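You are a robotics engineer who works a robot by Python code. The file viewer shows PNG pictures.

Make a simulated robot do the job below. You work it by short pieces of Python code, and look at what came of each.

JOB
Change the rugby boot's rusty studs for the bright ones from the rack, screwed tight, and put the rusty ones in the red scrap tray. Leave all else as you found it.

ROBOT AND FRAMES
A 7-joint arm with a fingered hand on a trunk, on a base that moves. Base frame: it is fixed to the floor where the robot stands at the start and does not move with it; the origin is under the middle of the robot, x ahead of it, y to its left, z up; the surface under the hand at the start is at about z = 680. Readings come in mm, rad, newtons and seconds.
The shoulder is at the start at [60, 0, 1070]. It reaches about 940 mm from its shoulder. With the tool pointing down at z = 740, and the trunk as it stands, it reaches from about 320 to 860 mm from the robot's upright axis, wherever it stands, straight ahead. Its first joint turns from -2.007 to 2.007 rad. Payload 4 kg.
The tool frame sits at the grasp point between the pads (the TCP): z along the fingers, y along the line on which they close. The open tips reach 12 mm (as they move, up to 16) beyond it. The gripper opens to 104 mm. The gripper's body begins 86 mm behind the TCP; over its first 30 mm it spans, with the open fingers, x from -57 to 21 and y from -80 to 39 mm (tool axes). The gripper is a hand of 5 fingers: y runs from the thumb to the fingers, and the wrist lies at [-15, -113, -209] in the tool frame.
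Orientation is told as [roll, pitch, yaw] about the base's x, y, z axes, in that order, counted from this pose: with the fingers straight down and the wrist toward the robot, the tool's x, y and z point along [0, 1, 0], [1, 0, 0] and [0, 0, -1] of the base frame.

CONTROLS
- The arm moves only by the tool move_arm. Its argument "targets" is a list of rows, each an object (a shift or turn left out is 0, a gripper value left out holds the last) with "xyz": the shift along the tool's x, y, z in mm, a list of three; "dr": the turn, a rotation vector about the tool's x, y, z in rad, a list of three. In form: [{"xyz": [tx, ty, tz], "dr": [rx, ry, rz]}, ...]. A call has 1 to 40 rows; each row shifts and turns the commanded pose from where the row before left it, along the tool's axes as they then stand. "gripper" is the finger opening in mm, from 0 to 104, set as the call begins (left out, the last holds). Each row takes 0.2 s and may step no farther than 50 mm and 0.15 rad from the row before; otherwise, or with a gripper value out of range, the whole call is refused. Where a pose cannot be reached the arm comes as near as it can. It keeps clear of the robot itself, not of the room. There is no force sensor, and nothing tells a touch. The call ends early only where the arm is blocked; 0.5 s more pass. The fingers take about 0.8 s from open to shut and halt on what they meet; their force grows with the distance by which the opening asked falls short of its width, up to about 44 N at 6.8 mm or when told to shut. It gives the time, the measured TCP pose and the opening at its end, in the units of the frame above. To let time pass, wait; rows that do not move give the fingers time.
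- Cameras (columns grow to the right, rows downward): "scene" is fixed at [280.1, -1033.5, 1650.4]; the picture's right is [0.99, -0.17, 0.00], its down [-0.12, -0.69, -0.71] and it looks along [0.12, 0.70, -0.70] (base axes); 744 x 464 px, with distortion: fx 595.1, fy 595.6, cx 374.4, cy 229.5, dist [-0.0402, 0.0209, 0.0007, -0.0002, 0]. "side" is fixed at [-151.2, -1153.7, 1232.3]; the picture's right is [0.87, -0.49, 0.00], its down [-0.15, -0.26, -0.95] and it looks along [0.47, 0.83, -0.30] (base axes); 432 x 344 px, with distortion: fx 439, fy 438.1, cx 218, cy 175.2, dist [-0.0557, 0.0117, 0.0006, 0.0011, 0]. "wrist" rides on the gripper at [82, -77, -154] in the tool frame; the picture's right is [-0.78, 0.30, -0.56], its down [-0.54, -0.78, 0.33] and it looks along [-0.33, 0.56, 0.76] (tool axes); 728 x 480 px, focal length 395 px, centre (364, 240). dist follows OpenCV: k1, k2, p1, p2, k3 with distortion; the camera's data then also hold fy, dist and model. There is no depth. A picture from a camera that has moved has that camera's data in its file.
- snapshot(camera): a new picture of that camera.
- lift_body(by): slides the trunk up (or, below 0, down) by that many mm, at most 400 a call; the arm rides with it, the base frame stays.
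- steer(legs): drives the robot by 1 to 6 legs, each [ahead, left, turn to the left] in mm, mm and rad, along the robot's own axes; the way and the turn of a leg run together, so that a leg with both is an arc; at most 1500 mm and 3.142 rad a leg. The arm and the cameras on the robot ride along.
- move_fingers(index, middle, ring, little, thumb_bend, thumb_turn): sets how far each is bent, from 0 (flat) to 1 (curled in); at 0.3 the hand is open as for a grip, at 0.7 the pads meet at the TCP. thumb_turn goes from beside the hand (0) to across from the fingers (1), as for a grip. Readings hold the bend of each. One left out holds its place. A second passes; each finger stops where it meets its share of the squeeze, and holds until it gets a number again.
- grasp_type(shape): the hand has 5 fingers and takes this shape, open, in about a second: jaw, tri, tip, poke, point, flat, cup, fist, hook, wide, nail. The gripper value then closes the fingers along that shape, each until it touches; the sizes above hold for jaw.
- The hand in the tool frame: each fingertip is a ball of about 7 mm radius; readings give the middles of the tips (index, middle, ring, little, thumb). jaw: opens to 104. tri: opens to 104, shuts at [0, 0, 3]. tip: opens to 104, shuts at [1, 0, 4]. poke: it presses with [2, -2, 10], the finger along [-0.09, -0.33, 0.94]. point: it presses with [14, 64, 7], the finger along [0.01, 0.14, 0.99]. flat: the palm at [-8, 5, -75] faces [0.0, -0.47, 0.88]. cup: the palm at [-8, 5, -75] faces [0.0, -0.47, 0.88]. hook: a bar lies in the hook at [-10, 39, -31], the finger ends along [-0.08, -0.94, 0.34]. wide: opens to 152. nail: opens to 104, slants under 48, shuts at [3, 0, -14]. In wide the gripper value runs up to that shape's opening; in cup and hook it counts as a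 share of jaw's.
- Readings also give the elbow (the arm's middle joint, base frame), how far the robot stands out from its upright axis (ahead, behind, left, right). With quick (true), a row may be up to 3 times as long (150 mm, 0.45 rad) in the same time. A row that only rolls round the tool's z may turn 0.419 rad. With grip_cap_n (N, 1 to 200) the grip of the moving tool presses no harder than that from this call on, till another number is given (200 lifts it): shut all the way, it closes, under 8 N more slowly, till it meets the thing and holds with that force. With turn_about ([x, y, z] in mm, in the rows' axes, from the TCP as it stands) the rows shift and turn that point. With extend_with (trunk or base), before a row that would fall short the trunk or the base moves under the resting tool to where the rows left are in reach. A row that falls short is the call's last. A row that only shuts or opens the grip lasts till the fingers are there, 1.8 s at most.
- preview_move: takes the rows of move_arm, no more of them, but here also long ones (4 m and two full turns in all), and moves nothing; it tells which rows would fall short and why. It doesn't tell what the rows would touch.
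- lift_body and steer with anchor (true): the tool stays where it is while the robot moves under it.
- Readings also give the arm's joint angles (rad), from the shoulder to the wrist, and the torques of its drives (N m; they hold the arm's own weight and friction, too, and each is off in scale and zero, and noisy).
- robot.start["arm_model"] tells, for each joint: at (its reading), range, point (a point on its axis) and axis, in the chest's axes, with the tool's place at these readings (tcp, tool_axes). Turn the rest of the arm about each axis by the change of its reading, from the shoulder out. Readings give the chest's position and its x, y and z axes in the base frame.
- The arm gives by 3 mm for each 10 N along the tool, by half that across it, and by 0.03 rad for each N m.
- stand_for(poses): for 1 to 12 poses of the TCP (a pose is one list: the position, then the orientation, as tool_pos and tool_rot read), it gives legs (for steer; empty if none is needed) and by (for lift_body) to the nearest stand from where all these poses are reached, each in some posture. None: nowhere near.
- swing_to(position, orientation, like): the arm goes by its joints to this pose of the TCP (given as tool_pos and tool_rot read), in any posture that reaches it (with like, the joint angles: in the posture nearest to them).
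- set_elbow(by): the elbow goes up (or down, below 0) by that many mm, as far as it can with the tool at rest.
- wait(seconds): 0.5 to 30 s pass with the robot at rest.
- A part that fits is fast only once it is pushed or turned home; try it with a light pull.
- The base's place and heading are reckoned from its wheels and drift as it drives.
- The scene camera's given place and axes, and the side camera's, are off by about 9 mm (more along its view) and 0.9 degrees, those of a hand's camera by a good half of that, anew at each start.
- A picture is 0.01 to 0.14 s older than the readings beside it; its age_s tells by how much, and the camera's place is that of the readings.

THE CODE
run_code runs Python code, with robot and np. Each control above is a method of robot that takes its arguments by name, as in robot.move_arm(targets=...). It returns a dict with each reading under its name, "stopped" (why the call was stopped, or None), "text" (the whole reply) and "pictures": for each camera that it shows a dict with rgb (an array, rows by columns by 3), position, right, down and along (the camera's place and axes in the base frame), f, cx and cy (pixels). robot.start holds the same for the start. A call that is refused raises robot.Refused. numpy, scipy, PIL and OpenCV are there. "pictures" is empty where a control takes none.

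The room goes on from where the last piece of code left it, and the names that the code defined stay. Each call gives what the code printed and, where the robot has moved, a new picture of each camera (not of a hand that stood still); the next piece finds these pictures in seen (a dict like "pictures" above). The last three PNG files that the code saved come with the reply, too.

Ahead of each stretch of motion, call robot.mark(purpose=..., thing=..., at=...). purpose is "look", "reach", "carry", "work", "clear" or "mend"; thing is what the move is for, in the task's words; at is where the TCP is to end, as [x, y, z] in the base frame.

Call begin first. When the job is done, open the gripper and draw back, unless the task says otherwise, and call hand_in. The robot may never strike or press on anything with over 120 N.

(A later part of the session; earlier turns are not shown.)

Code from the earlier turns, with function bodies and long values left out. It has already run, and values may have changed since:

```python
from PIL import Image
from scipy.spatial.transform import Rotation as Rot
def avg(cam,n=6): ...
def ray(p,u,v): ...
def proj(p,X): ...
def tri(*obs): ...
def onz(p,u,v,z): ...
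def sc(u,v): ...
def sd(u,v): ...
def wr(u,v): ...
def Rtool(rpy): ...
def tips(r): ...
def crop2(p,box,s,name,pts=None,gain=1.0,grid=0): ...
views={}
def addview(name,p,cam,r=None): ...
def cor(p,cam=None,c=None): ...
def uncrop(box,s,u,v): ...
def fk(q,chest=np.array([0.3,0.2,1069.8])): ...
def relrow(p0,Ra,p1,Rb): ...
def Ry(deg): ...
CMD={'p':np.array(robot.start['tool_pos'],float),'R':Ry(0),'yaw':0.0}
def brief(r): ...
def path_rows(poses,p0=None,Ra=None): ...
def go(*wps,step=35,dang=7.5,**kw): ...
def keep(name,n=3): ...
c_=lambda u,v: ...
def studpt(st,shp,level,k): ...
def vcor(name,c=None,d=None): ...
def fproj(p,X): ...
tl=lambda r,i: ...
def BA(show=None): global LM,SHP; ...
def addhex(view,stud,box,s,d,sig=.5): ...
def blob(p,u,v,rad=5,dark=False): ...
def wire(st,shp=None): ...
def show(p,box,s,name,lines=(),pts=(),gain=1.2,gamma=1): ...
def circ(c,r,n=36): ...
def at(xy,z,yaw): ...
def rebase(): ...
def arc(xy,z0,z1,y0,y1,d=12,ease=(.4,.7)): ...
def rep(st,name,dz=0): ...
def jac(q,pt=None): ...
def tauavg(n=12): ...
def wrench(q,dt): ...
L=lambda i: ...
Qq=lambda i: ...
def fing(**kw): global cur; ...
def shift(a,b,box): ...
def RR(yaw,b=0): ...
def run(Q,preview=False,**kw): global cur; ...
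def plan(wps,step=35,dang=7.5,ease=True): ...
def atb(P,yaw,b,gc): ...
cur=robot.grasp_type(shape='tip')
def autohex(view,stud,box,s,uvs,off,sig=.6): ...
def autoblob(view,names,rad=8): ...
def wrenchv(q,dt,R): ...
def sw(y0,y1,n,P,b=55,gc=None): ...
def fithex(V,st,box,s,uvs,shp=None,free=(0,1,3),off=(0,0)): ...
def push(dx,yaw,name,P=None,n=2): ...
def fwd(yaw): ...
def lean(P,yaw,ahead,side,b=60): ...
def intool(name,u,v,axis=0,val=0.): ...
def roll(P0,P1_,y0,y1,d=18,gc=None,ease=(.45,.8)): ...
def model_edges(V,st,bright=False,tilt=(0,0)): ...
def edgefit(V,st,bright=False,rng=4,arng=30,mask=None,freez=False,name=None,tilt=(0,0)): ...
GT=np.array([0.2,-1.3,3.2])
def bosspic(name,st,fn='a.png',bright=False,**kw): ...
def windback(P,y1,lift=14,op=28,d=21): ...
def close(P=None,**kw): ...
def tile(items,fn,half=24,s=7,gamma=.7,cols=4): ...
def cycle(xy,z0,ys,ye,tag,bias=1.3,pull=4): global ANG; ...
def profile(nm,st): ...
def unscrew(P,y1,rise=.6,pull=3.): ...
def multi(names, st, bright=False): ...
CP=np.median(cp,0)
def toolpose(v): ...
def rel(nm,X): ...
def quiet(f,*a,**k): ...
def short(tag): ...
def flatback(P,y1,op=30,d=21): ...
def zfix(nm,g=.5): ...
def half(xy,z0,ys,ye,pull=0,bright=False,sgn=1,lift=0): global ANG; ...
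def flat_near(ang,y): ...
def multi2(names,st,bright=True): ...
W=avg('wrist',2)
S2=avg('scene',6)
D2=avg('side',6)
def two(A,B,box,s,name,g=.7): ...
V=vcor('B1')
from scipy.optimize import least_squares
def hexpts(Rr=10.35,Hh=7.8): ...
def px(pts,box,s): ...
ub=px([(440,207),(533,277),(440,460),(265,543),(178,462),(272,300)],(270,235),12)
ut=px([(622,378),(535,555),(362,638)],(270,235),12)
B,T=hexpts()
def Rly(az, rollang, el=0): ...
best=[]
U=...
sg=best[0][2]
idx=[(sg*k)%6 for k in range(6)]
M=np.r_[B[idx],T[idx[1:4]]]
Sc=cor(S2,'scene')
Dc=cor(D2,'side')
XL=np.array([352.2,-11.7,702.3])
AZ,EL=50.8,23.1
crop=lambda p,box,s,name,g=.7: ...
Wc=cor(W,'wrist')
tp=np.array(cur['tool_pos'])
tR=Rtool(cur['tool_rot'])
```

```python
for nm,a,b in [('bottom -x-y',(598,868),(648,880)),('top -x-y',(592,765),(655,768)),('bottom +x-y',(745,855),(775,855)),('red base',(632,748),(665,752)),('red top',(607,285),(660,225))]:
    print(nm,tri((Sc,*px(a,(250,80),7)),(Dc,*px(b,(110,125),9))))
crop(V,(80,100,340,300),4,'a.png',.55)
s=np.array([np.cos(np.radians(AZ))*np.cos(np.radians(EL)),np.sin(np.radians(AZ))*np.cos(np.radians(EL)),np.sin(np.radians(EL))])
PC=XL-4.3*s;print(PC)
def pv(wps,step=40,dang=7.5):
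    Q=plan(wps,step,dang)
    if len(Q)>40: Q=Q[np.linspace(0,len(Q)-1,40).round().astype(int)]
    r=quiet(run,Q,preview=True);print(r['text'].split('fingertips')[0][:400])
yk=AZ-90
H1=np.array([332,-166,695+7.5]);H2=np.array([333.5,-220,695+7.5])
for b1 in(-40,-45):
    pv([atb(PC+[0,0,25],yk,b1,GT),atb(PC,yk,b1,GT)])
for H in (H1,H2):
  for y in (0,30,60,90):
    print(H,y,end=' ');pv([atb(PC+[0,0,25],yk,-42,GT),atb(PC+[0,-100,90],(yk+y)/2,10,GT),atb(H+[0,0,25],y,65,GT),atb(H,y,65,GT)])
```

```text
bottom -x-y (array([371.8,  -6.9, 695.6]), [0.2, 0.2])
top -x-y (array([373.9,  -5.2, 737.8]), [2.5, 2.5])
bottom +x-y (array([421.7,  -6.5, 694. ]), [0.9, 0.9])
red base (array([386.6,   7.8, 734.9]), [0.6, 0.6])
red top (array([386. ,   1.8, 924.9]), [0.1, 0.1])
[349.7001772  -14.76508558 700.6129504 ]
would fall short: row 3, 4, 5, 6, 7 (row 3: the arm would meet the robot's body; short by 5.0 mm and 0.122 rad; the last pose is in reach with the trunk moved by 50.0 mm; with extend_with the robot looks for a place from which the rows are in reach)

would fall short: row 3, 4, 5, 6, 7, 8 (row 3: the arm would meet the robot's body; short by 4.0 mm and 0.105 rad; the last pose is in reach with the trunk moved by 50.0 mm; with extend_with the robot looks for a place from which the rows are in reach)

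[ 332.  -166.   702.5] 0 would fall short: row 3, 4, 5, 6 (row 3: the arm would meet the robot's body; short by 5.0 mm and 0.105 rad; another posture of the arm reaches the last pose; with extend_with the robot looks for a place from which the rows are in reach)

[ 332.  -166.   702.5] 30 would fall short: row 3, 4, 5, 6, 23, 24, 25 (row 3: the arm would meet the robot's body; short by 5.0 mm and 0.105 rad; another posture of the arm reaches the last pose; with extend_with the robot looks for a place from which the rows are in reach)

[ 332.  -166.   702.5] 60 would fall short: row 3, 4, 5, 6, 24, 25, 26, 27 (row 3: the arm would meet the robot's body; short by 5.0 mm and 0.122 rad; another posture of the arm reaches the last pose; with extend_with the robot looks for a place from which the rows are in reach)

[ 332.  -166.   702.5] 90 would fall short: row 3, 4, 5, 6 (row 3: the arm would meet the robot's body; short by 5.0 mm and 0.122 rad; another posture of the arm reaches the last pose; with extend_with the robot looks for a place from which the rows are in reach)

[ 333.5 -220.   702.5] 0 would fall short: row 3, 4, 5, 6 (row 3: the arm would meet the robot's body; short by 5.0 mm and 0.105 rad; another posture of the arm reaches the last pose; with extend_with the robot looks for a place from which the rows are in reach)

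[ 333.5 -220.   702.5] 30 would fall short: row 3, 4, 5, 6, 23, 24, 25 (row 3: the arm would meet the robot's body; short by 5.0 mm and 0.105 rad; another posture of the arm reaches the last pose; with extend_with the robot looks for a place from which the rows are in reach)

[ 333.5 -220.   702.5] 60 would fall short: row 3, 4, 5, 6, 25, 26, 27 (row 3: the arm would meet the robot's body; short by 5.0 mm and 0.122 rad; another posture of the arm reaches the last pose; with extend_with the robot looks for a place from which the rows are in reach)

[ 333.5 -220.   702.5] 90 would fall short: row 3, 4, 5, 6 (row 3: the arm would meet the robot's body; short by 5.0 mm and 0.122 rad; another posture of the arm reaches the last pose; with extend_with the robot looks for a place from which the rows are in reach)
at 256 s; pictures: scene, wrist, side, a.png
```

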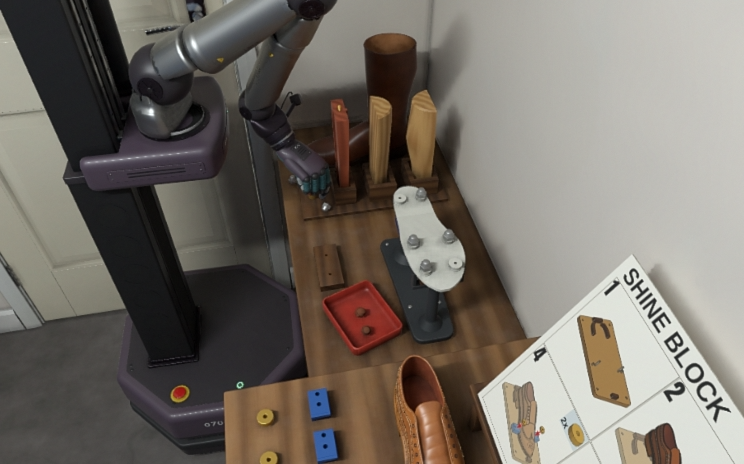

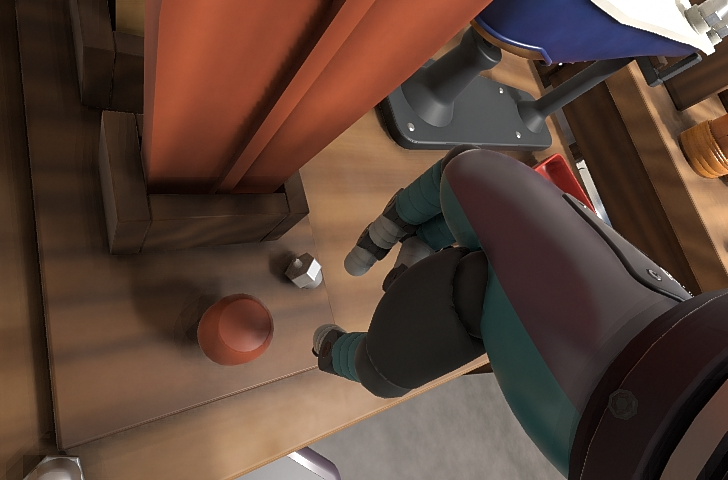

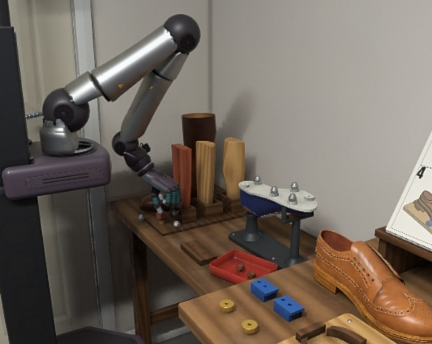

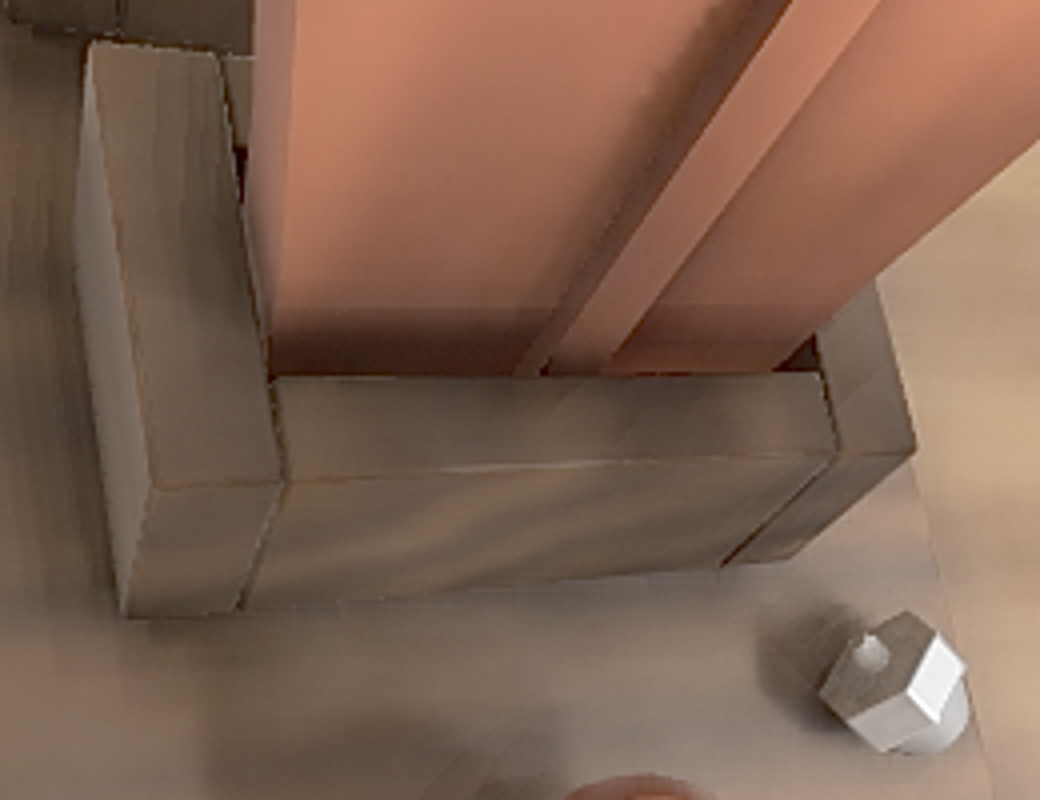

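```python
def pv(wps,dz=0,step=60,dang=12):
    wps=[np.array(w,float)-[0,0,dz,0,0] for w in wps]
    if dz: wps=[np.array([*CMD['p'],CMD['yaw'],CMD['b']])-[0,0,dz,0,0]]+wps
    Q=plan(wps,step,dang,ease=False)
    if len(Q)>40: Q=Q[np.linspace(0,len(Q)-1,40).round().astype(int)]
    r=quiet(run,Q,preview=True);print(len(Q),r['text'].split('fingertips')[0][:300].strip())
for dz in (60,100,140):
  for y in (45,70,90):
    print(dz,y,end=' ');pv([atb(PC+[0,0,25],yk,-44,GT),atb(PC,yk,-44,GT),atb(PC+[0,-20,40],yk,-40,GT),atb(PC+[0,-100,90],(yk+y)/2,10,GT),atb(H1+[0,0,25],y,68,GT),atb(H1,y,68,GT),atb(H1+[0,0,20],y,60,GT),atb(H1+[0,0,20],y,0,GT),atb(H1,y,0,GT)],dz)
```

```text
60 45 24 would fall short: row 3, 4, 5, 6, 7, 8, 14, 15, 16, 17, 18, 19, 20, 21, 22 (row 3: the arm would meet the robot's body; short by 10.0 mm and 0.209 rad; another posture of the arm reaches the last pose; with extend_with the robot looks for a place from which the rows are in reach)
60 70 26 would fall short: row 3, 4, 5, 6, 7, 8, 9, 15, 16, 17, 18, 19, 20, 21, 22 (row 3: the arm would meet the robot's body; short by 9.0 mm and 0.192 rad; another posture of the arm reaches the last pose; with extend_with the robot looks for a place from which the rows are in reach)
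60 90 27 would fall short: row 3, 4, 5, 6, 7, 8, 9 (row 3: the arm would meet the robot's body; short by 9.0 mm and 0.209 rad; another posture of the arm reaches the last pose; with extend_with the robot looks for a place from which the rows are in reach)
100 45 25 every row is in reach
100 70 26 every row is in reach
100 90 27 every row is in reach
140 45 26 every row is in reach
140 70 27 every row is in reach
140 90 28 every row is in reach
at 256 s; pictures: scene, wrist, side
```

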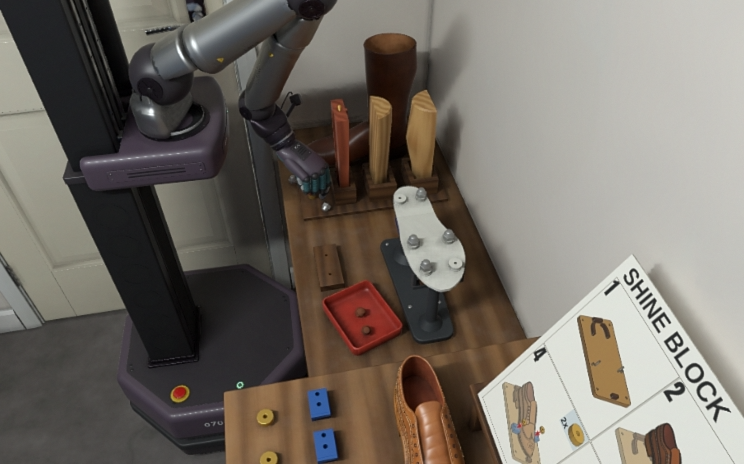

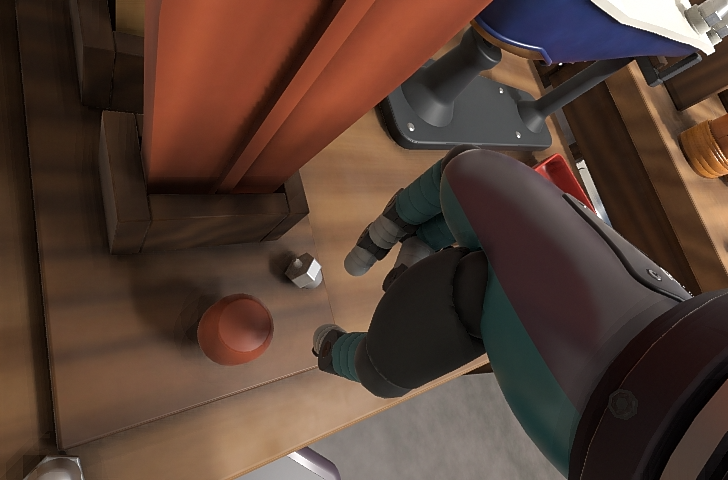

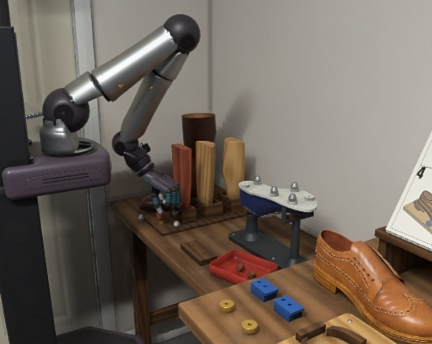

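```python
robot.mark(purpose='mend',thing='bright stud (lying on its side)',at=[float(v) for v in atb(PC,yk,-45,GT)[:3]])
cur=robot.lift_body(by=120,anchor=True);brief(cur)
if cur['stopped'] is None and np.linalg.norm(np.array(cur['tool_pos'])-CMD['p'])<8:
    Q=plan([atb(PC+[-10,-6,40],yk,-22,GT),atb(PC+[-3,-4,24],yk,-45,GT)],step=20,dang=6)
    r=quiet(run,Q,preview=True);print(r['text'][:200])
    if r['text'].startswith('every'):
        run(Q,gripper=32);keep('B2',4);V=vcor('B2')
        c=fproj(V,PC);box=(int(c[0])-70,int(c[1])-70,int(c[0])+70,int(c[1])+70);print(box)
        Rs=Rly(AZ,0,EL);Bw,Tw=B@Rs.T+XL,T@Rs.T+XL
        show(V,box,7,'a.png',lines=[(Bw[k],Bw[(k+1)%6]) for k in range(6)]+[(Bw[k],Tw[k]) for k in range(6)],gamma=.8,gain=1.05)
```

```text
stopped None t 258.6 pos [323.6, -11.5, 744.9] rot(deg) [  0.2  -0.2 -38. ] w 29.1 | cmd [323.   -8.8 746.1] -38.0
  tips [[-0.2, 22.1, 3.9], [-9.6, -4.1, -46.7], [-25.2, -7.5, -55.7], [-35.7, -9.3, -61.8], [-0.2, -23.5, 3.9]] bend [0.58, 0.93, 0.95, 0.96, 0.58, 1.0]
  q [0.26, 1.454, 0.333, 2.295, 0.541, -1.323, 0.003] tau [-0.11, -14.46, 1.28, 2.68, -0.04, -0.95, -0.02] elbow [395.6, -90.9, 1226.1] chest [1.4, -0.1, 1186.1]
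every row is in reach
fingertips at the last pose, as now bent (base frame): [[366.0, -36.0, 724.0], [319.0, -53.0, 754.0], [305.0, -65.0, 749.0], [296.0, -73.0, 745.0], [330.0, -9.0, 725.0]]
stopped None t 260.8 pos [346.2, -26.5, 727.0] rot(deg) [ 45.2   0.1 -39. ] w 30.2 | cmd [346.2 -21.4 726.7] -39.2
  tips [[-0.3, 23.4, 3.8], [-9.6, -4.1, -46.7], [-25.2, -7.5, -55.7], [-35.7, -9.3, -61.8], [0.7, -24.0, 3.3]] bend [0.57, 0.93, 0.95, 0.96, 0.58, 1.0]
  q [0.658, 1.719, -0.003, 2.107, -0.588, -1.525, 0.597] tau [-0.13, -13.87, 0.35, 2.97, -0.48, -1.12, 0.0] elbow [336.2, -210.9, 1133.3] chest [1.4, -1.6, 1187.0]
(265, 253, 405, 393)
at 261 s; pictures: scene, wrist, side, a.png
```

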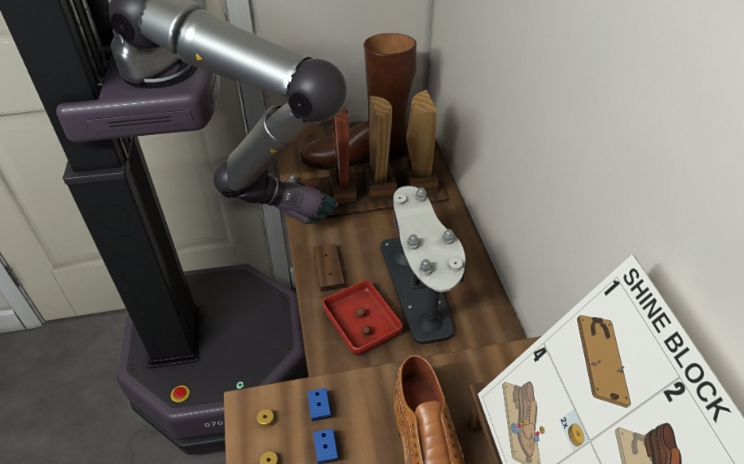

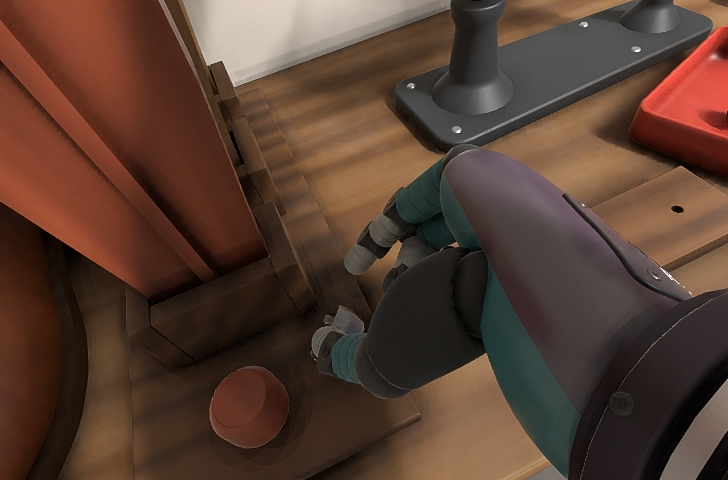

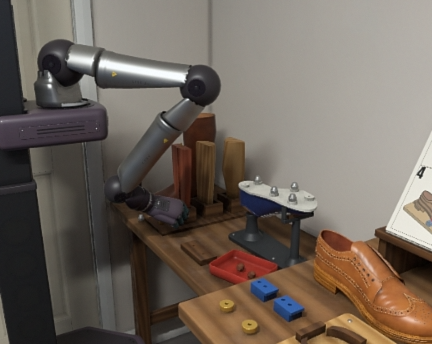

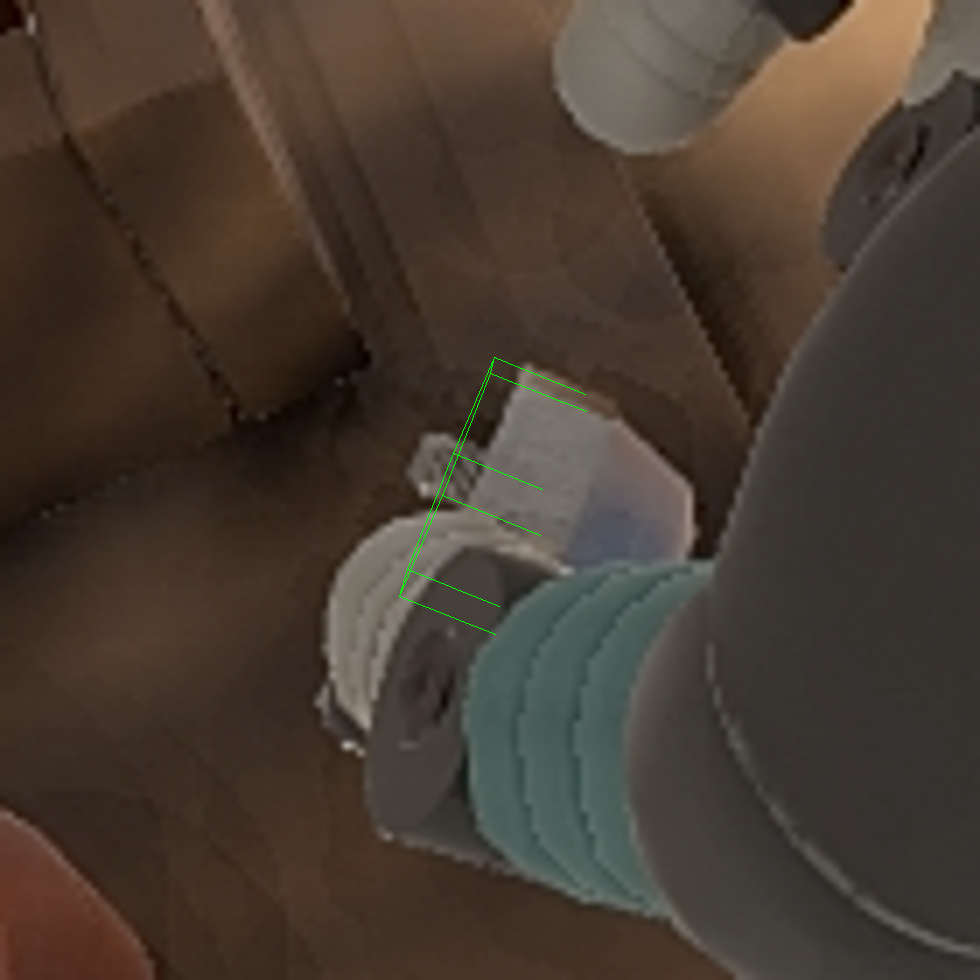

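```python
V1,V2=vcor('B1'),vcor('B2')
b2=(265,253)
obs2=px([(527,366),(612,408)],b2,7)
Rs=Rly(AZ,0,EL);print([ (k,fproj(V2,B[k]@Rs.T+XL).round(1)) for k in range(6)],obs2)
k0=int(np.argmin([fproj(V2,B[k]@Rs.T+XL)[1] for k in range(6)]));print(k0,(B[k0]@Rs.T).round(1))
def f(x):
    Rs=Rly(*x[3:6]);r1=(fproj(V1,M@Rs.T+x[:3])-np.r_[ub,ut]).ravel()
    r2=(fproj(V2,np.array([B[k0],T[k0]])@Rs.T+x[:3]+x[6:9])-obs2).ravel()
    return np.r_[r1/.4,r2/.6,x[6:9]/1.2]
o=least_squares(f,[*XL,AZ,0,EL,0,0,0]);print(o.cost,o.x.round(1))
XL2=o.x[:3]+o.x[6:9];Rs=Rly(*o.x[3:6]);Bw,Tw=B@Rs.T+XL2,T@Rs.T+XL2
show(V2,(265,253,405,393),7,'a.png',lines=[(Bw[k],Bw[(k+1)%6]) for k in range(6)]+[(Bw[k],Tw[k]) for k in range(6)]+[(XL2-5.5*Rs[:,2],XL2+16.3*Rs[:,2])],gamma=.8,gain=1.05)
PC2=XL2+4.3*Rs[:,2];print('PC2',PC2.round(1),'in tool',rel('B2',PC2),'toolpose',toolpose(views['B2'])[0].round(1),cur['tool_pos'])
```

```text
[(0, array([335.1, 303.6])), (1, array([334.6, 305.8])), (2, array([327.7, 323.3])), (3, array([321.6, 337.7])), (4, array([322.7, 333.9])), (5, array([329.3, 317.3]))] [[339.78571429 304.78571429]
 [351.92857143 310.78571429]]
0 [ 8.  -6.5  0. ]
5.086499099150067 [ 3.526e+02 -1.270e+01  7.005e+02  5.060e+01  9.000e-01  2.350e+01
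 -9.000e-01 -8.000e-01 -6.000e-01]
PC2 [349.1 -16.5 698.2] in tool [-14.1  -3.4  26.2] toolpose [346.4 -25.4 726.6] [346.2, -26.5, 727.0]
at 261 s; pictures: a.png
```

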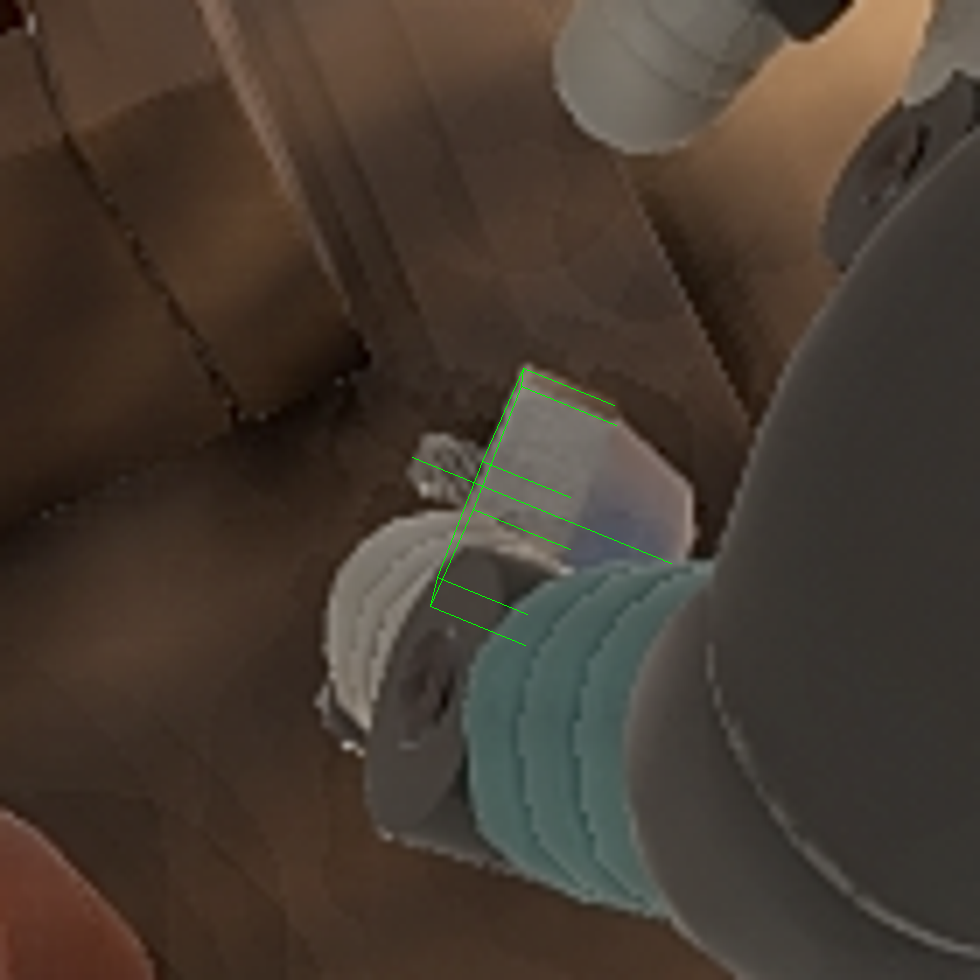

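```python
GL=np.array([0.,-0.9,3.7])
p,R=toolpose(views['B2']);pm=(p+np.array(cur['tool_pos']))/2
CMD['p']=CMD['p']+[0.3,-3.0,-0.3]   # the known offset of the commanded pose
d=PC2-(p+R@GL);print(d)
tgt=np.array(atb(PC2,yk,-45,GL)[:3]);print(tgt,CMD['p']+d)
tgt=(tgt+CMD['p']+d)/2
go((*(tgt+[0,-0.5,12]),yk,-45),(*tgt,yk,-45),step=9)
keep('B3',4);V=vcor('B3');print('in tool',rel('B3',PC2))
Bw,Tw=B@Rs.T+XL2,T@Rs.T+XL2
show(V,(290,235,400,375),7,'a.png',lines=[(Bw[k],Bw[(k+1)%6]) for k in range(6)]+[(Bw[k],Tw[k]) for k in range(6)]+[(XL2-5.5*Rs[:,2],XL2+16.3*Rs[:,2])],gamma=.7,gain=1.1)
```

```text
[  1.76594473   6.24835935 -25.8660432 ]
[348.19267157 -19.11820234 700.78756672] [348.25404827 -18.20145723 700.56822754]
stopped None t 262.0 pos [349.0, -20.6, 702.3] rot(deg) [ 45.1   0.  -39. ] w 30.3 | cmd [348.2 -18.7 700.7] -39.2
  tips [[-0.3, 23.4, 3.8], [-9.6, -4.1, -46.7], [-25.2, -7.5, -55.7], [-35.7, -9.3, -61.8], [0.7, -24.0, 3.3]] bend [0.57, 0.93, 0.95, 0.96, 0.58, 1.0]
  q [0.651, 1.785, 0.01, 2.032, -0.578, -1.513, 0.595] tau [-0.03, -12.93, -0.03, 2.73, -0.31, -0.65, -0.07] elbow [332.3, -207.8, 1113.8] chest [1.3, -1.5, 1187.1]
in tool [-1.7 -1.4  4.7]
at 262 s; pictures: scene, wrist, side, a.png
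```

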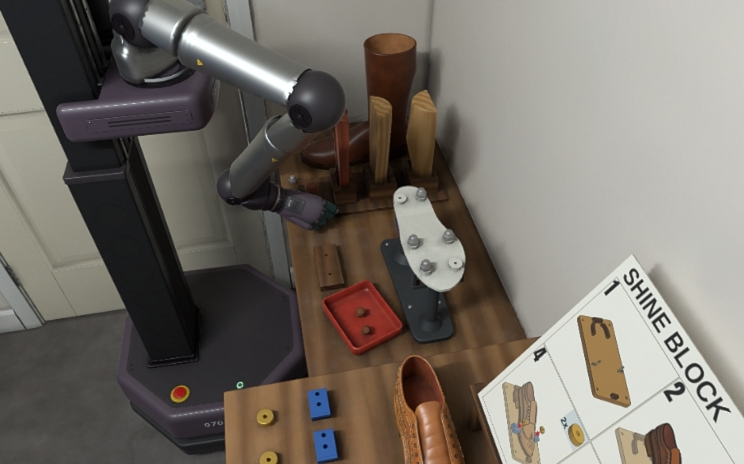

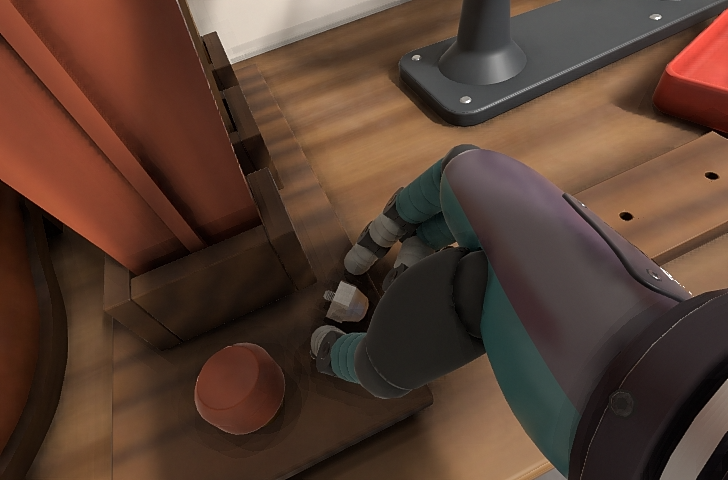

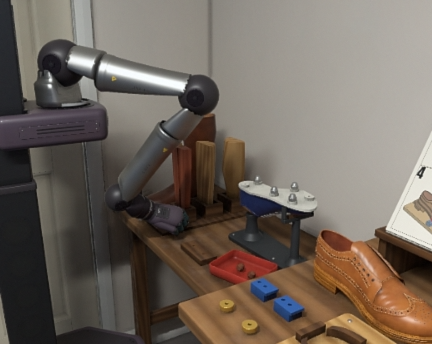

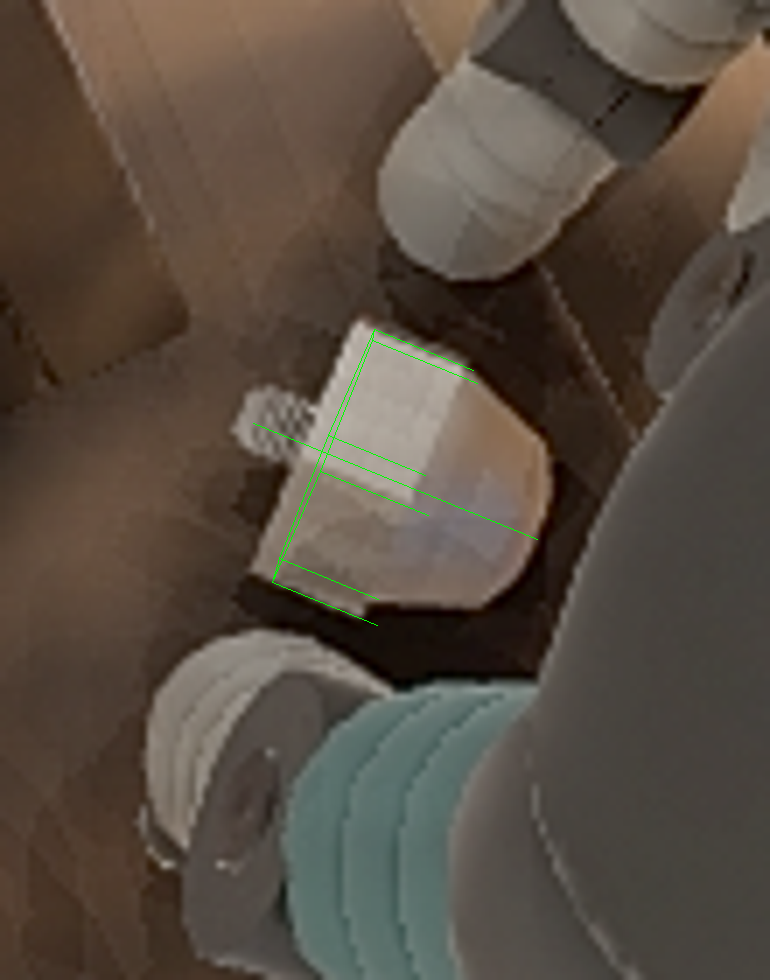

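```python
t=CMD['p']+CMD['R']@np.array([-0.6,-0.2,1.5])
quiet(run,[(*t,yk,-45)])
close(grip_cap_n=7)
keep('B4',4);V=vcor('B4')
show(V,(300,250,390,350),9,'a.png',gamma=.7,gain=1.1)
```

```text
stopped None t 263.6 pos [348.8, -19.6, 700.5] rot(deg) [ 45.1   0.  -39. ] w 24.6 | cmd [348.5 -18.  699.2] -39.2
  tips [[1.3, 16.2, 2.4], [-8.9, -2.8, -56.2], [-25.0, -7.3, -63.7], [-35.8, -7.5, -67.4], [1.3, -16.0, 2.3]] bend [0.64, 0.98, 1.0, 1.0, 0.61, 1.0]
  q [0.651, 1.791, 0.012, 2.026, -0.576, -1.513, 0.593] tau [-0.26, -13.42, -0.29, 2.92, -0.05, -0.46, -0.13] elbow [332.6, -207.0, 1112.1] chest [1.2, -1.4, 1187.1]
at 264 s; pictures: scene, wrist, side, a.png
```

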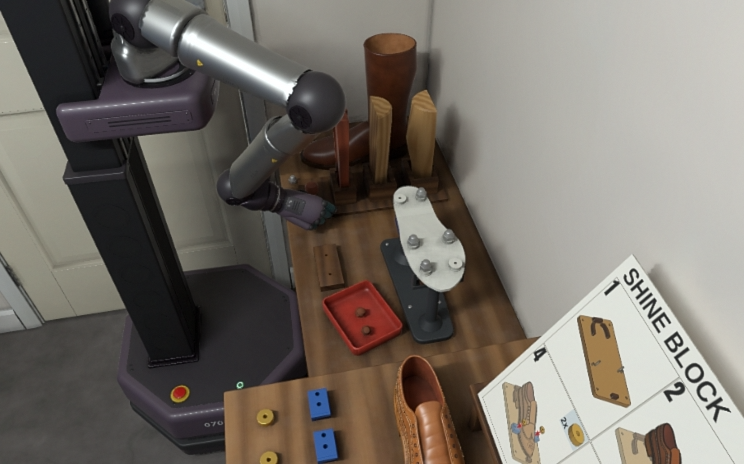

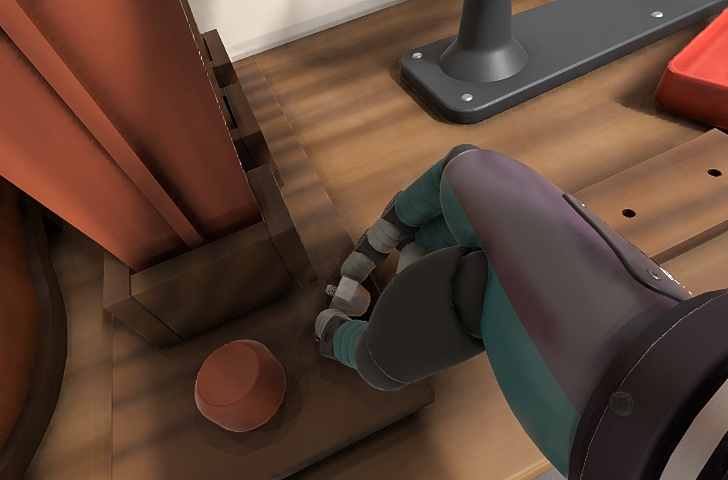

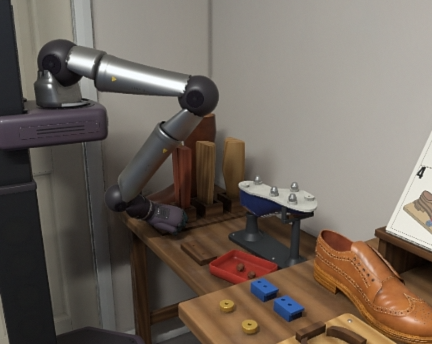

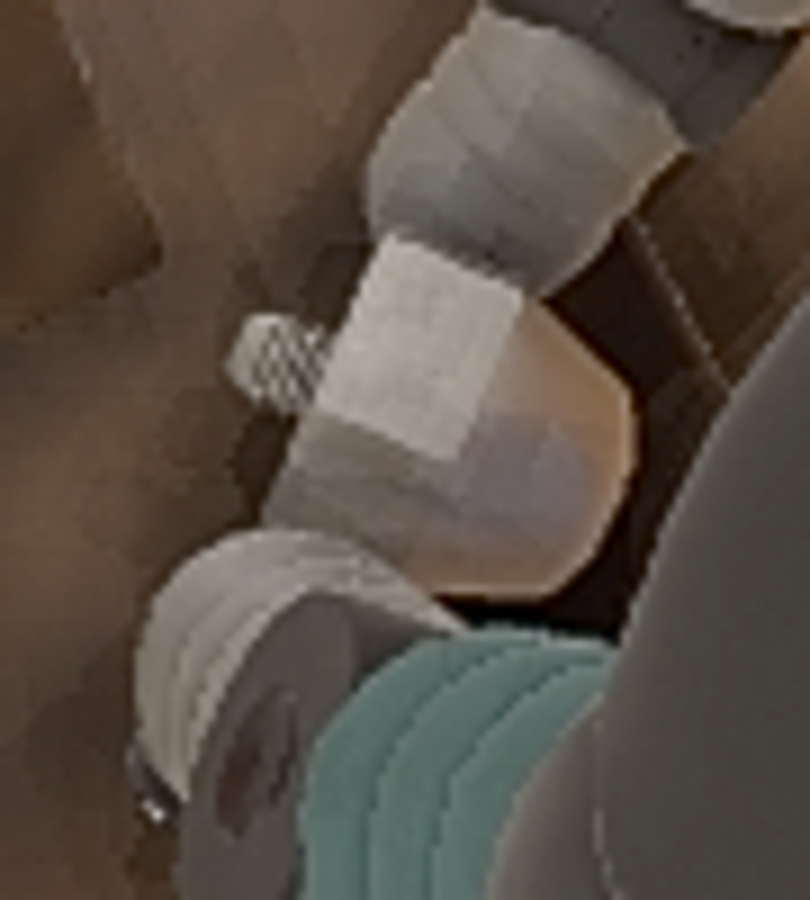

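```python
robot.mark(purpose='mend',thing='bright stud: stand it upright in the rack',at=[332.,-166.,704.])
p0=CMD['p'].copy()
run([(*(p0+[0,0,5]),yk,-45),(*(p0+[-1,-2,13]),yk,-45),(*(p0+[-2,-7,23]),yk,-44),(*(p0+[-3,-13,31]),yk,-42)])
keep('B5',6)
def vtool(nm):
    v=views[nm];q=cor(v);p,R=toolpose(v);q=dict(q)
    q['position']=(q['position']-p)@R
    for k in('right','down','along'): q[k]=q[k]@R
    return q
Vt=vtool('B5');show(Vt,(315,265,385,335),13,'a.png',gamma=.7,gain=1.1)
```

```text
stopped None t 265.0 pos [346.2, -32.0, 730.9] rot(deg) [ 42.    0.  -39.1] w 21.4 | cmd [345.5 -31.  730.2] -39.2
  tips [[1.7, 16.3, 4.2], [-7.5, -4.1, -54.7], [-24.7, -5.6, -62.3], [-36.4, -7.1, -66.8], [1.9, -15.8, 2.0]] bend [0.63, 0.98, 0.99, 1.0, 0.62, 1.0]
  q [0.649, 1.681, -0.002, 2.14, -0.543, -1.499, 0.569] tau [-0.74, -14.76, 0.64, 3.43, -0.34, -1.04, -0.08] elbow [339.6, -211.0, 1149.8] chest [1.5, -1.5, 1187.0]
at 265 s; pictures: scene, wrist, side, a.png
```

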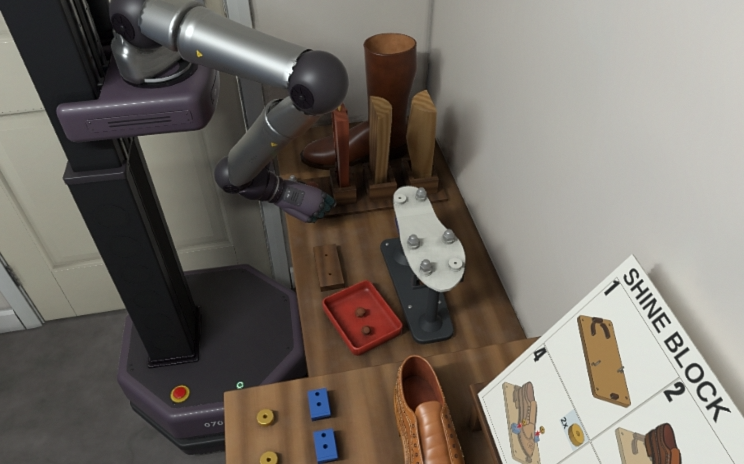

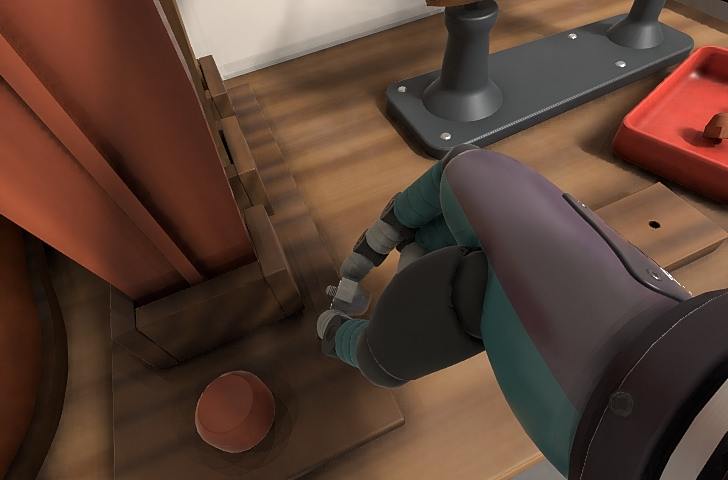

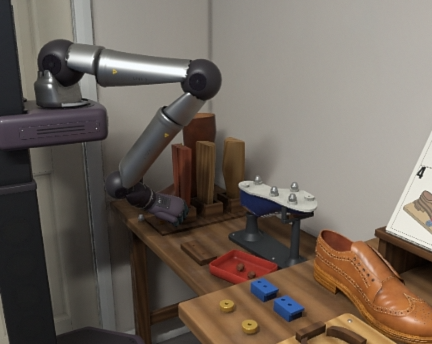

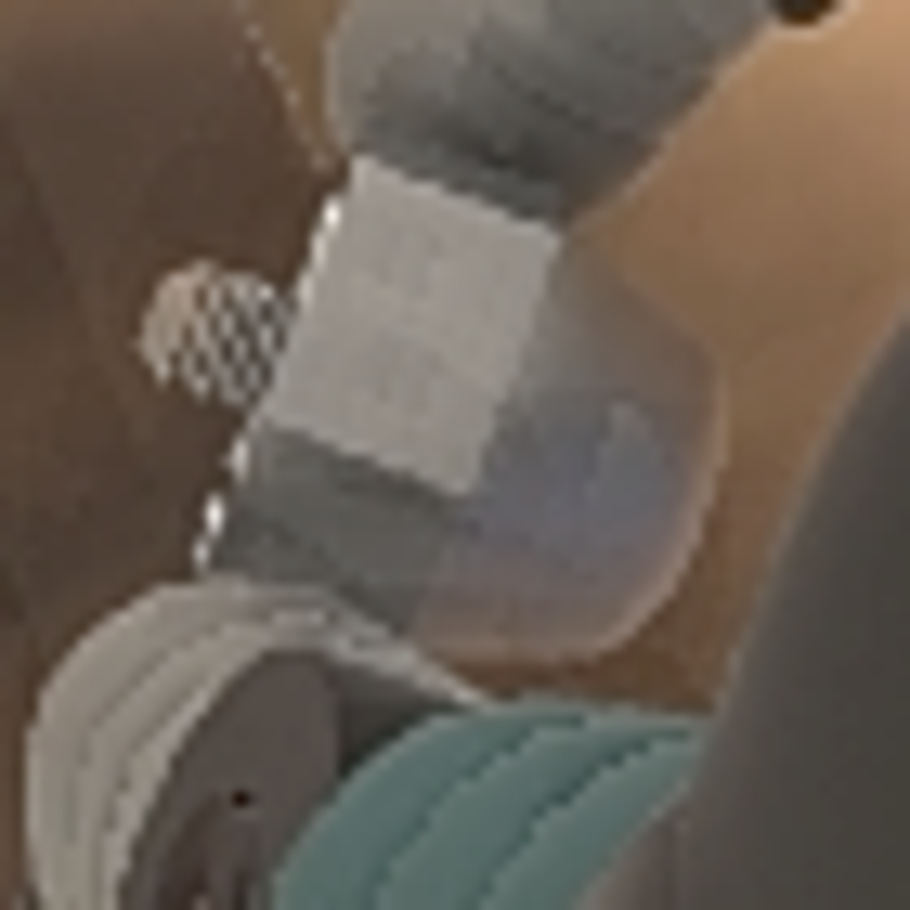

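```python
def inhand(nm,U,idxB,idxT,axis_pts,R_init,X_init,sig=.4):
    Vt=vtool(nm);tp_=np.array(views[nm]['r']['fingertips']);mid=(tp_[0]+tp_[4])/2
    Mm=np.r_[B[idxB],T[idxT],[[0,0,z] for z in axis_pts]]
    def f(x):
        Rr=Rot.from_rotvec(x[3:]).as_matrix()@R_init
        return np.r_[((fproj(Vt,Mm@Rr.T+x[:3])-U)/sig).ravel(),(x[:3]+4*Rr[:,2]-mid)/1.5,x[3:]/.3]
    o=least_squares(f,[*X_init,0,0,0]);Rr=Rot.from_rotvec(o.x[3:]).as_matrix()@R_init
    print('cost',round(o.cost,1),'underside',o.x[:3].round(1),'hex mid',(o.x[:3]+4*Rr[:,2]).round(1),'s',(-Rr[:,2]).round(3),'sd',np.sqrt(np.diag(np.linalg.inv(o.jac.T@o.jac))).round(2))
    return o.x[:3],Rr
R4=toolpose(views['B3'])[1];Ri=R4.T@Rs
print([fproj(Vt,B[k]@Ri.T+[5,0,5]).round(0) for k in range(6)],[(B[k]@Ri.T).round(0) for k in range(6)])
U=px([(355,155),(256,413),(200,575),(561,231),(469,498),(146,326)],(315,265),13)
for idx in ([1,2,3],):
    Xi,Rh=inhand('B5',U,idx,idx[:2],[-5.6],Ri,[5,0,5])
sh=-Rh[:,2];print('alpha',np.degrees(np.arctan2(sh[0],sh[2])),'side',np.degrees(np.arcsin(sh[1])))
Bw,Tw=B@Rh.T+Xi,T@Rh.T+Xi
show(Vt,(315,265,385,335),13,'a.png',lines=[(Bw[k],Bw[(k+1)%6]) for k in range(6)]+[(Bw[k],Tw[k]) for k in range(6)]+[(Xi-5.6*Rh[:,2],Xi+18*Rh[:,2])],gamma=.7,gain=1.1)
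V=vcor('B4');print(onz(V,628,213,695),onz(V,714,172,695));V=vcor('B5');print(onz(V,654,224,695));V=vcor('B2');print(onz(V,678,209,695))
```

```text
[array([341., 276.]), array([341., 277.]), array([333., 296.]), array([326., 312.]), array([327., 309.]), array([334., 291.])] [array([ 0., 10., -0.]), array([ 3.,  5., -8.]), array([ 3., -5., -8.]), array([ -0., -10.,   0.]), array([-3., -5.,  8.]), array([-3.,  5.,  8.])]
cost 32.2 underside [3.8 1.8 5.2] hex mid [0.2 1.9 3.6] s [ 0.912 -0.02   0.41 ] sd [0.44 0.52 1.03 0.02 0.02 0.02]
alpha 65.80865568777541 side -1.1331698956507175
[ 331.7 -167.4  695. ] [ 333.7 -223.8  695. ]
[ 334.4 -223.6  695. ]
[ 333.  -223.6  695. ]
at 265 s; pictures: a.png
```

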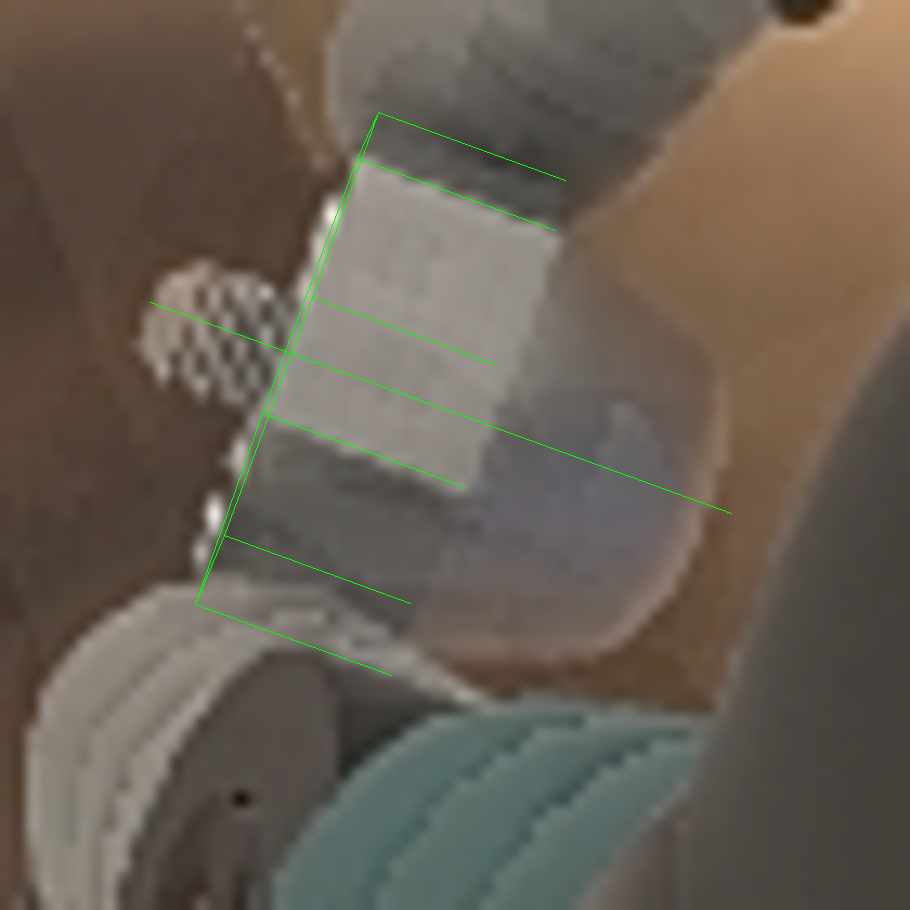

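```python
U=px([(355,155),(256,413),(561,231),(469,498),(146,326)],(315,265),13)
Xi,Rh=inhand('B5',U,[1,2],[1,2],[-5.6],Ri,[5,0,5]);sh=-Rh[:,2];al=np.degrees(np.arctan2(sh[0],sh[2]));print('alpha',al,'side',np.degrees(np.arcsin(sh[1])))
TIP=Xi+5.6*sh;print('tip in tool',TIP.round(1))
HR=np.array([330.9,-165.4,697.2])
YR,BR=70,66
wps=[atb([340,-75,775],-20,-20,TIP),atb([335,-130,775],25,20,TIP),atb([331,-160,740],60,56,TIP),atb(HR+[0,0,12],YR,BR,TIP)]
Q=plan(wps,step=30,dang=6.5);print(len(Q))
for q in Q[::2]:
    R_=RR(q[3],q[4]);print(q.round(0),'cam',(q[:3]+R_@[81,-84,-174]).round(0),(q[:3]+R_@CP).round(0),'wrist',(q[:3]+R_@[-15,-113,-209]).round(0))
r=quiet(run,Q,preview=True);print(r['text'][:300])
```

```text
cost 5.0 underside [ 4.7 -0.3  2.5] hex mid [ 1.1 -0.2  0.8] s [ 0.902 -0.014  0.431] sd [0.47 0.6  1.08 0.02 0.02 0.02]
alpha 64.44526512984586 side -0.787770819529062
tip in tool [ 9.8 -0.4  5. ]
25
[345. -37. 735. -37. -40.] cam [248. -25. 921.] [262. -18. 906.] wrist [167. -84. 887.]
[341. -61. 755. -29. -30.] cam [259. -35. 947.] [270. -29. 929.] wrist [ 185. -110.  929.]
[337. -85. 776. -20. -20.] cam [263. -41. 967.] [272. -36. 948.] wrist [ 201. -127.  967.]
[337. -96. 778. -11. -12.] cam [263. -37. 965.] [270. -33. 945.] wrist [ 215. -131.  979.]
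[ 337. -107.  779.   -1.   -3.] cam [255. -34. 957.] [261. -32. 937.] wrist [ 224. -131.  987.]
[ 338. -118.  781.    8.    5.] cam [241. -34. 946.] [247. -35. 926.] wrist [ 225. -130.  990.]
[ 338. -129.  782.   18.   14.] cam [221. -40. 932.] [229. -42. 912.] wrist [ 220. -130.  989.]
[ 338. -138.  781.   27.   23.] cam [198. -51. 911.] [207. -55. 891.] wrist [ 207. -132.  980.]
[ 337. -144.  773.   36.   32.] cam [174. -65. 878.] [185. -69. 860.] wrist [ 188. -133.  958.]
[ 335. -150.  764.   45.   41.] cam [151. -87. 843.] [165. -91. 827.] wrist [ 166. -142.  932.]
[ 333. -156.  756.   54.   50.] cam [ 134. -116.  806.] [ 150. -120.  792.] wrist [ 145. -160.  902.]
[ 332. -162.  741.   63.   59.] cam [ 123. -151.  761.] [ 142. -153.  749.] wrist [ 127. -185.  861.]
[ 331. -165.  720.   70.   66.] cam [ 121. -178.  717.] [ 141. -178.  708.] wrist [ 118. -208.  819.]
every row is in reach
fingertips at the last pose, as now bent (base frame): [[340.0, -151.0, 718.0], [286.0, -153.0, 750.0], [285.0, -155.0, 768.0], [285.0, -156.0, 781.0], [327.0, -181.0, 719.0]]
at 265 s; pictures: scene, wrist, side
```

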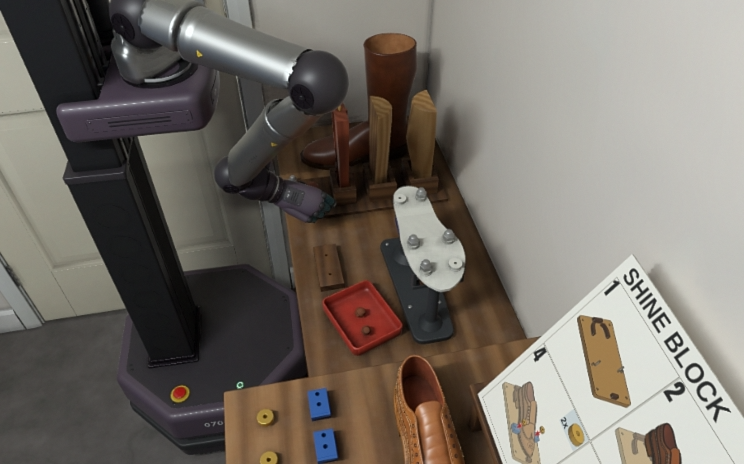

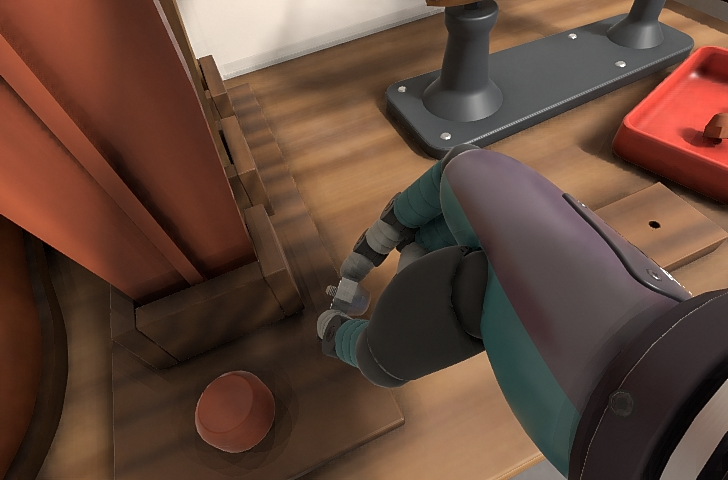

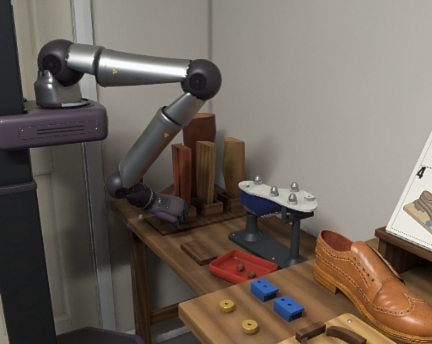

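```python
BR=61
wps=[atb([340,-75,772],-20,-20,TIP),atb([335,-130,770],25,20,TIP),atb([331,-160,738],62,54,TIP),atb(HR+[0,0,16],YR,BR,TIP)]
Q=plan(wps,step=28,dang=6.8)
run(Q)
keep('B6',6);V=vcor('B6');Vt=vtool('B6')
p,R=toolpose(views['B6']);print('tip',(p+R@TIP).round(1),'cam',V['position'].round(1))
circ3=lambda C,r,n=24:[(np.array(C)+r*np.array([np.cos(a),np.sin(a),0]),np.array(C)+r*np.array([np.cos(a+2*np.pi/n),np.sin(a+2*np.pi/n),0])) for a in np.arange(n)*2*np.pi/n]
show(V,(260,240,390,350),8,'a.png',lines=circ3(HR,3.15),pts=[p+R@TIP],gamma=.7,gain=1.1)
```

```text
stopped None t 270.4 pos [332.7, -166.0, 725.5] rot(deg) [-61.2  -0.1  69.8] w 19.8 | cmd [ 331.4 -165.2  724.2] 70.0
  tips [[0.1, 14.4, 2.9], [-7.5, -4.1, -54.7], [-25.1, -5.9, -60.8], [-36.4, -7.1, -66.8], [1.0, -16.3, 2.6]] bend [0.64, 0.98, 0.99, 1.0, 0.63, 1.0]
  q [0.361, 1.904, -0.546, 1.876, -0.71, -2.012, -1.239] tau [-0.92, -13.53, -3.01, 2.43, -0.09, -1.38, 0.03] elbow [369.5, -114.8, 1071.4] chest [0.4, -0.7, 1189.6]
tip [ 331.3 -165.8  714.1] cam [ 138.4 -181.8  737.9]
at 270 s; pictures: scene, wrist, side, a.png
```

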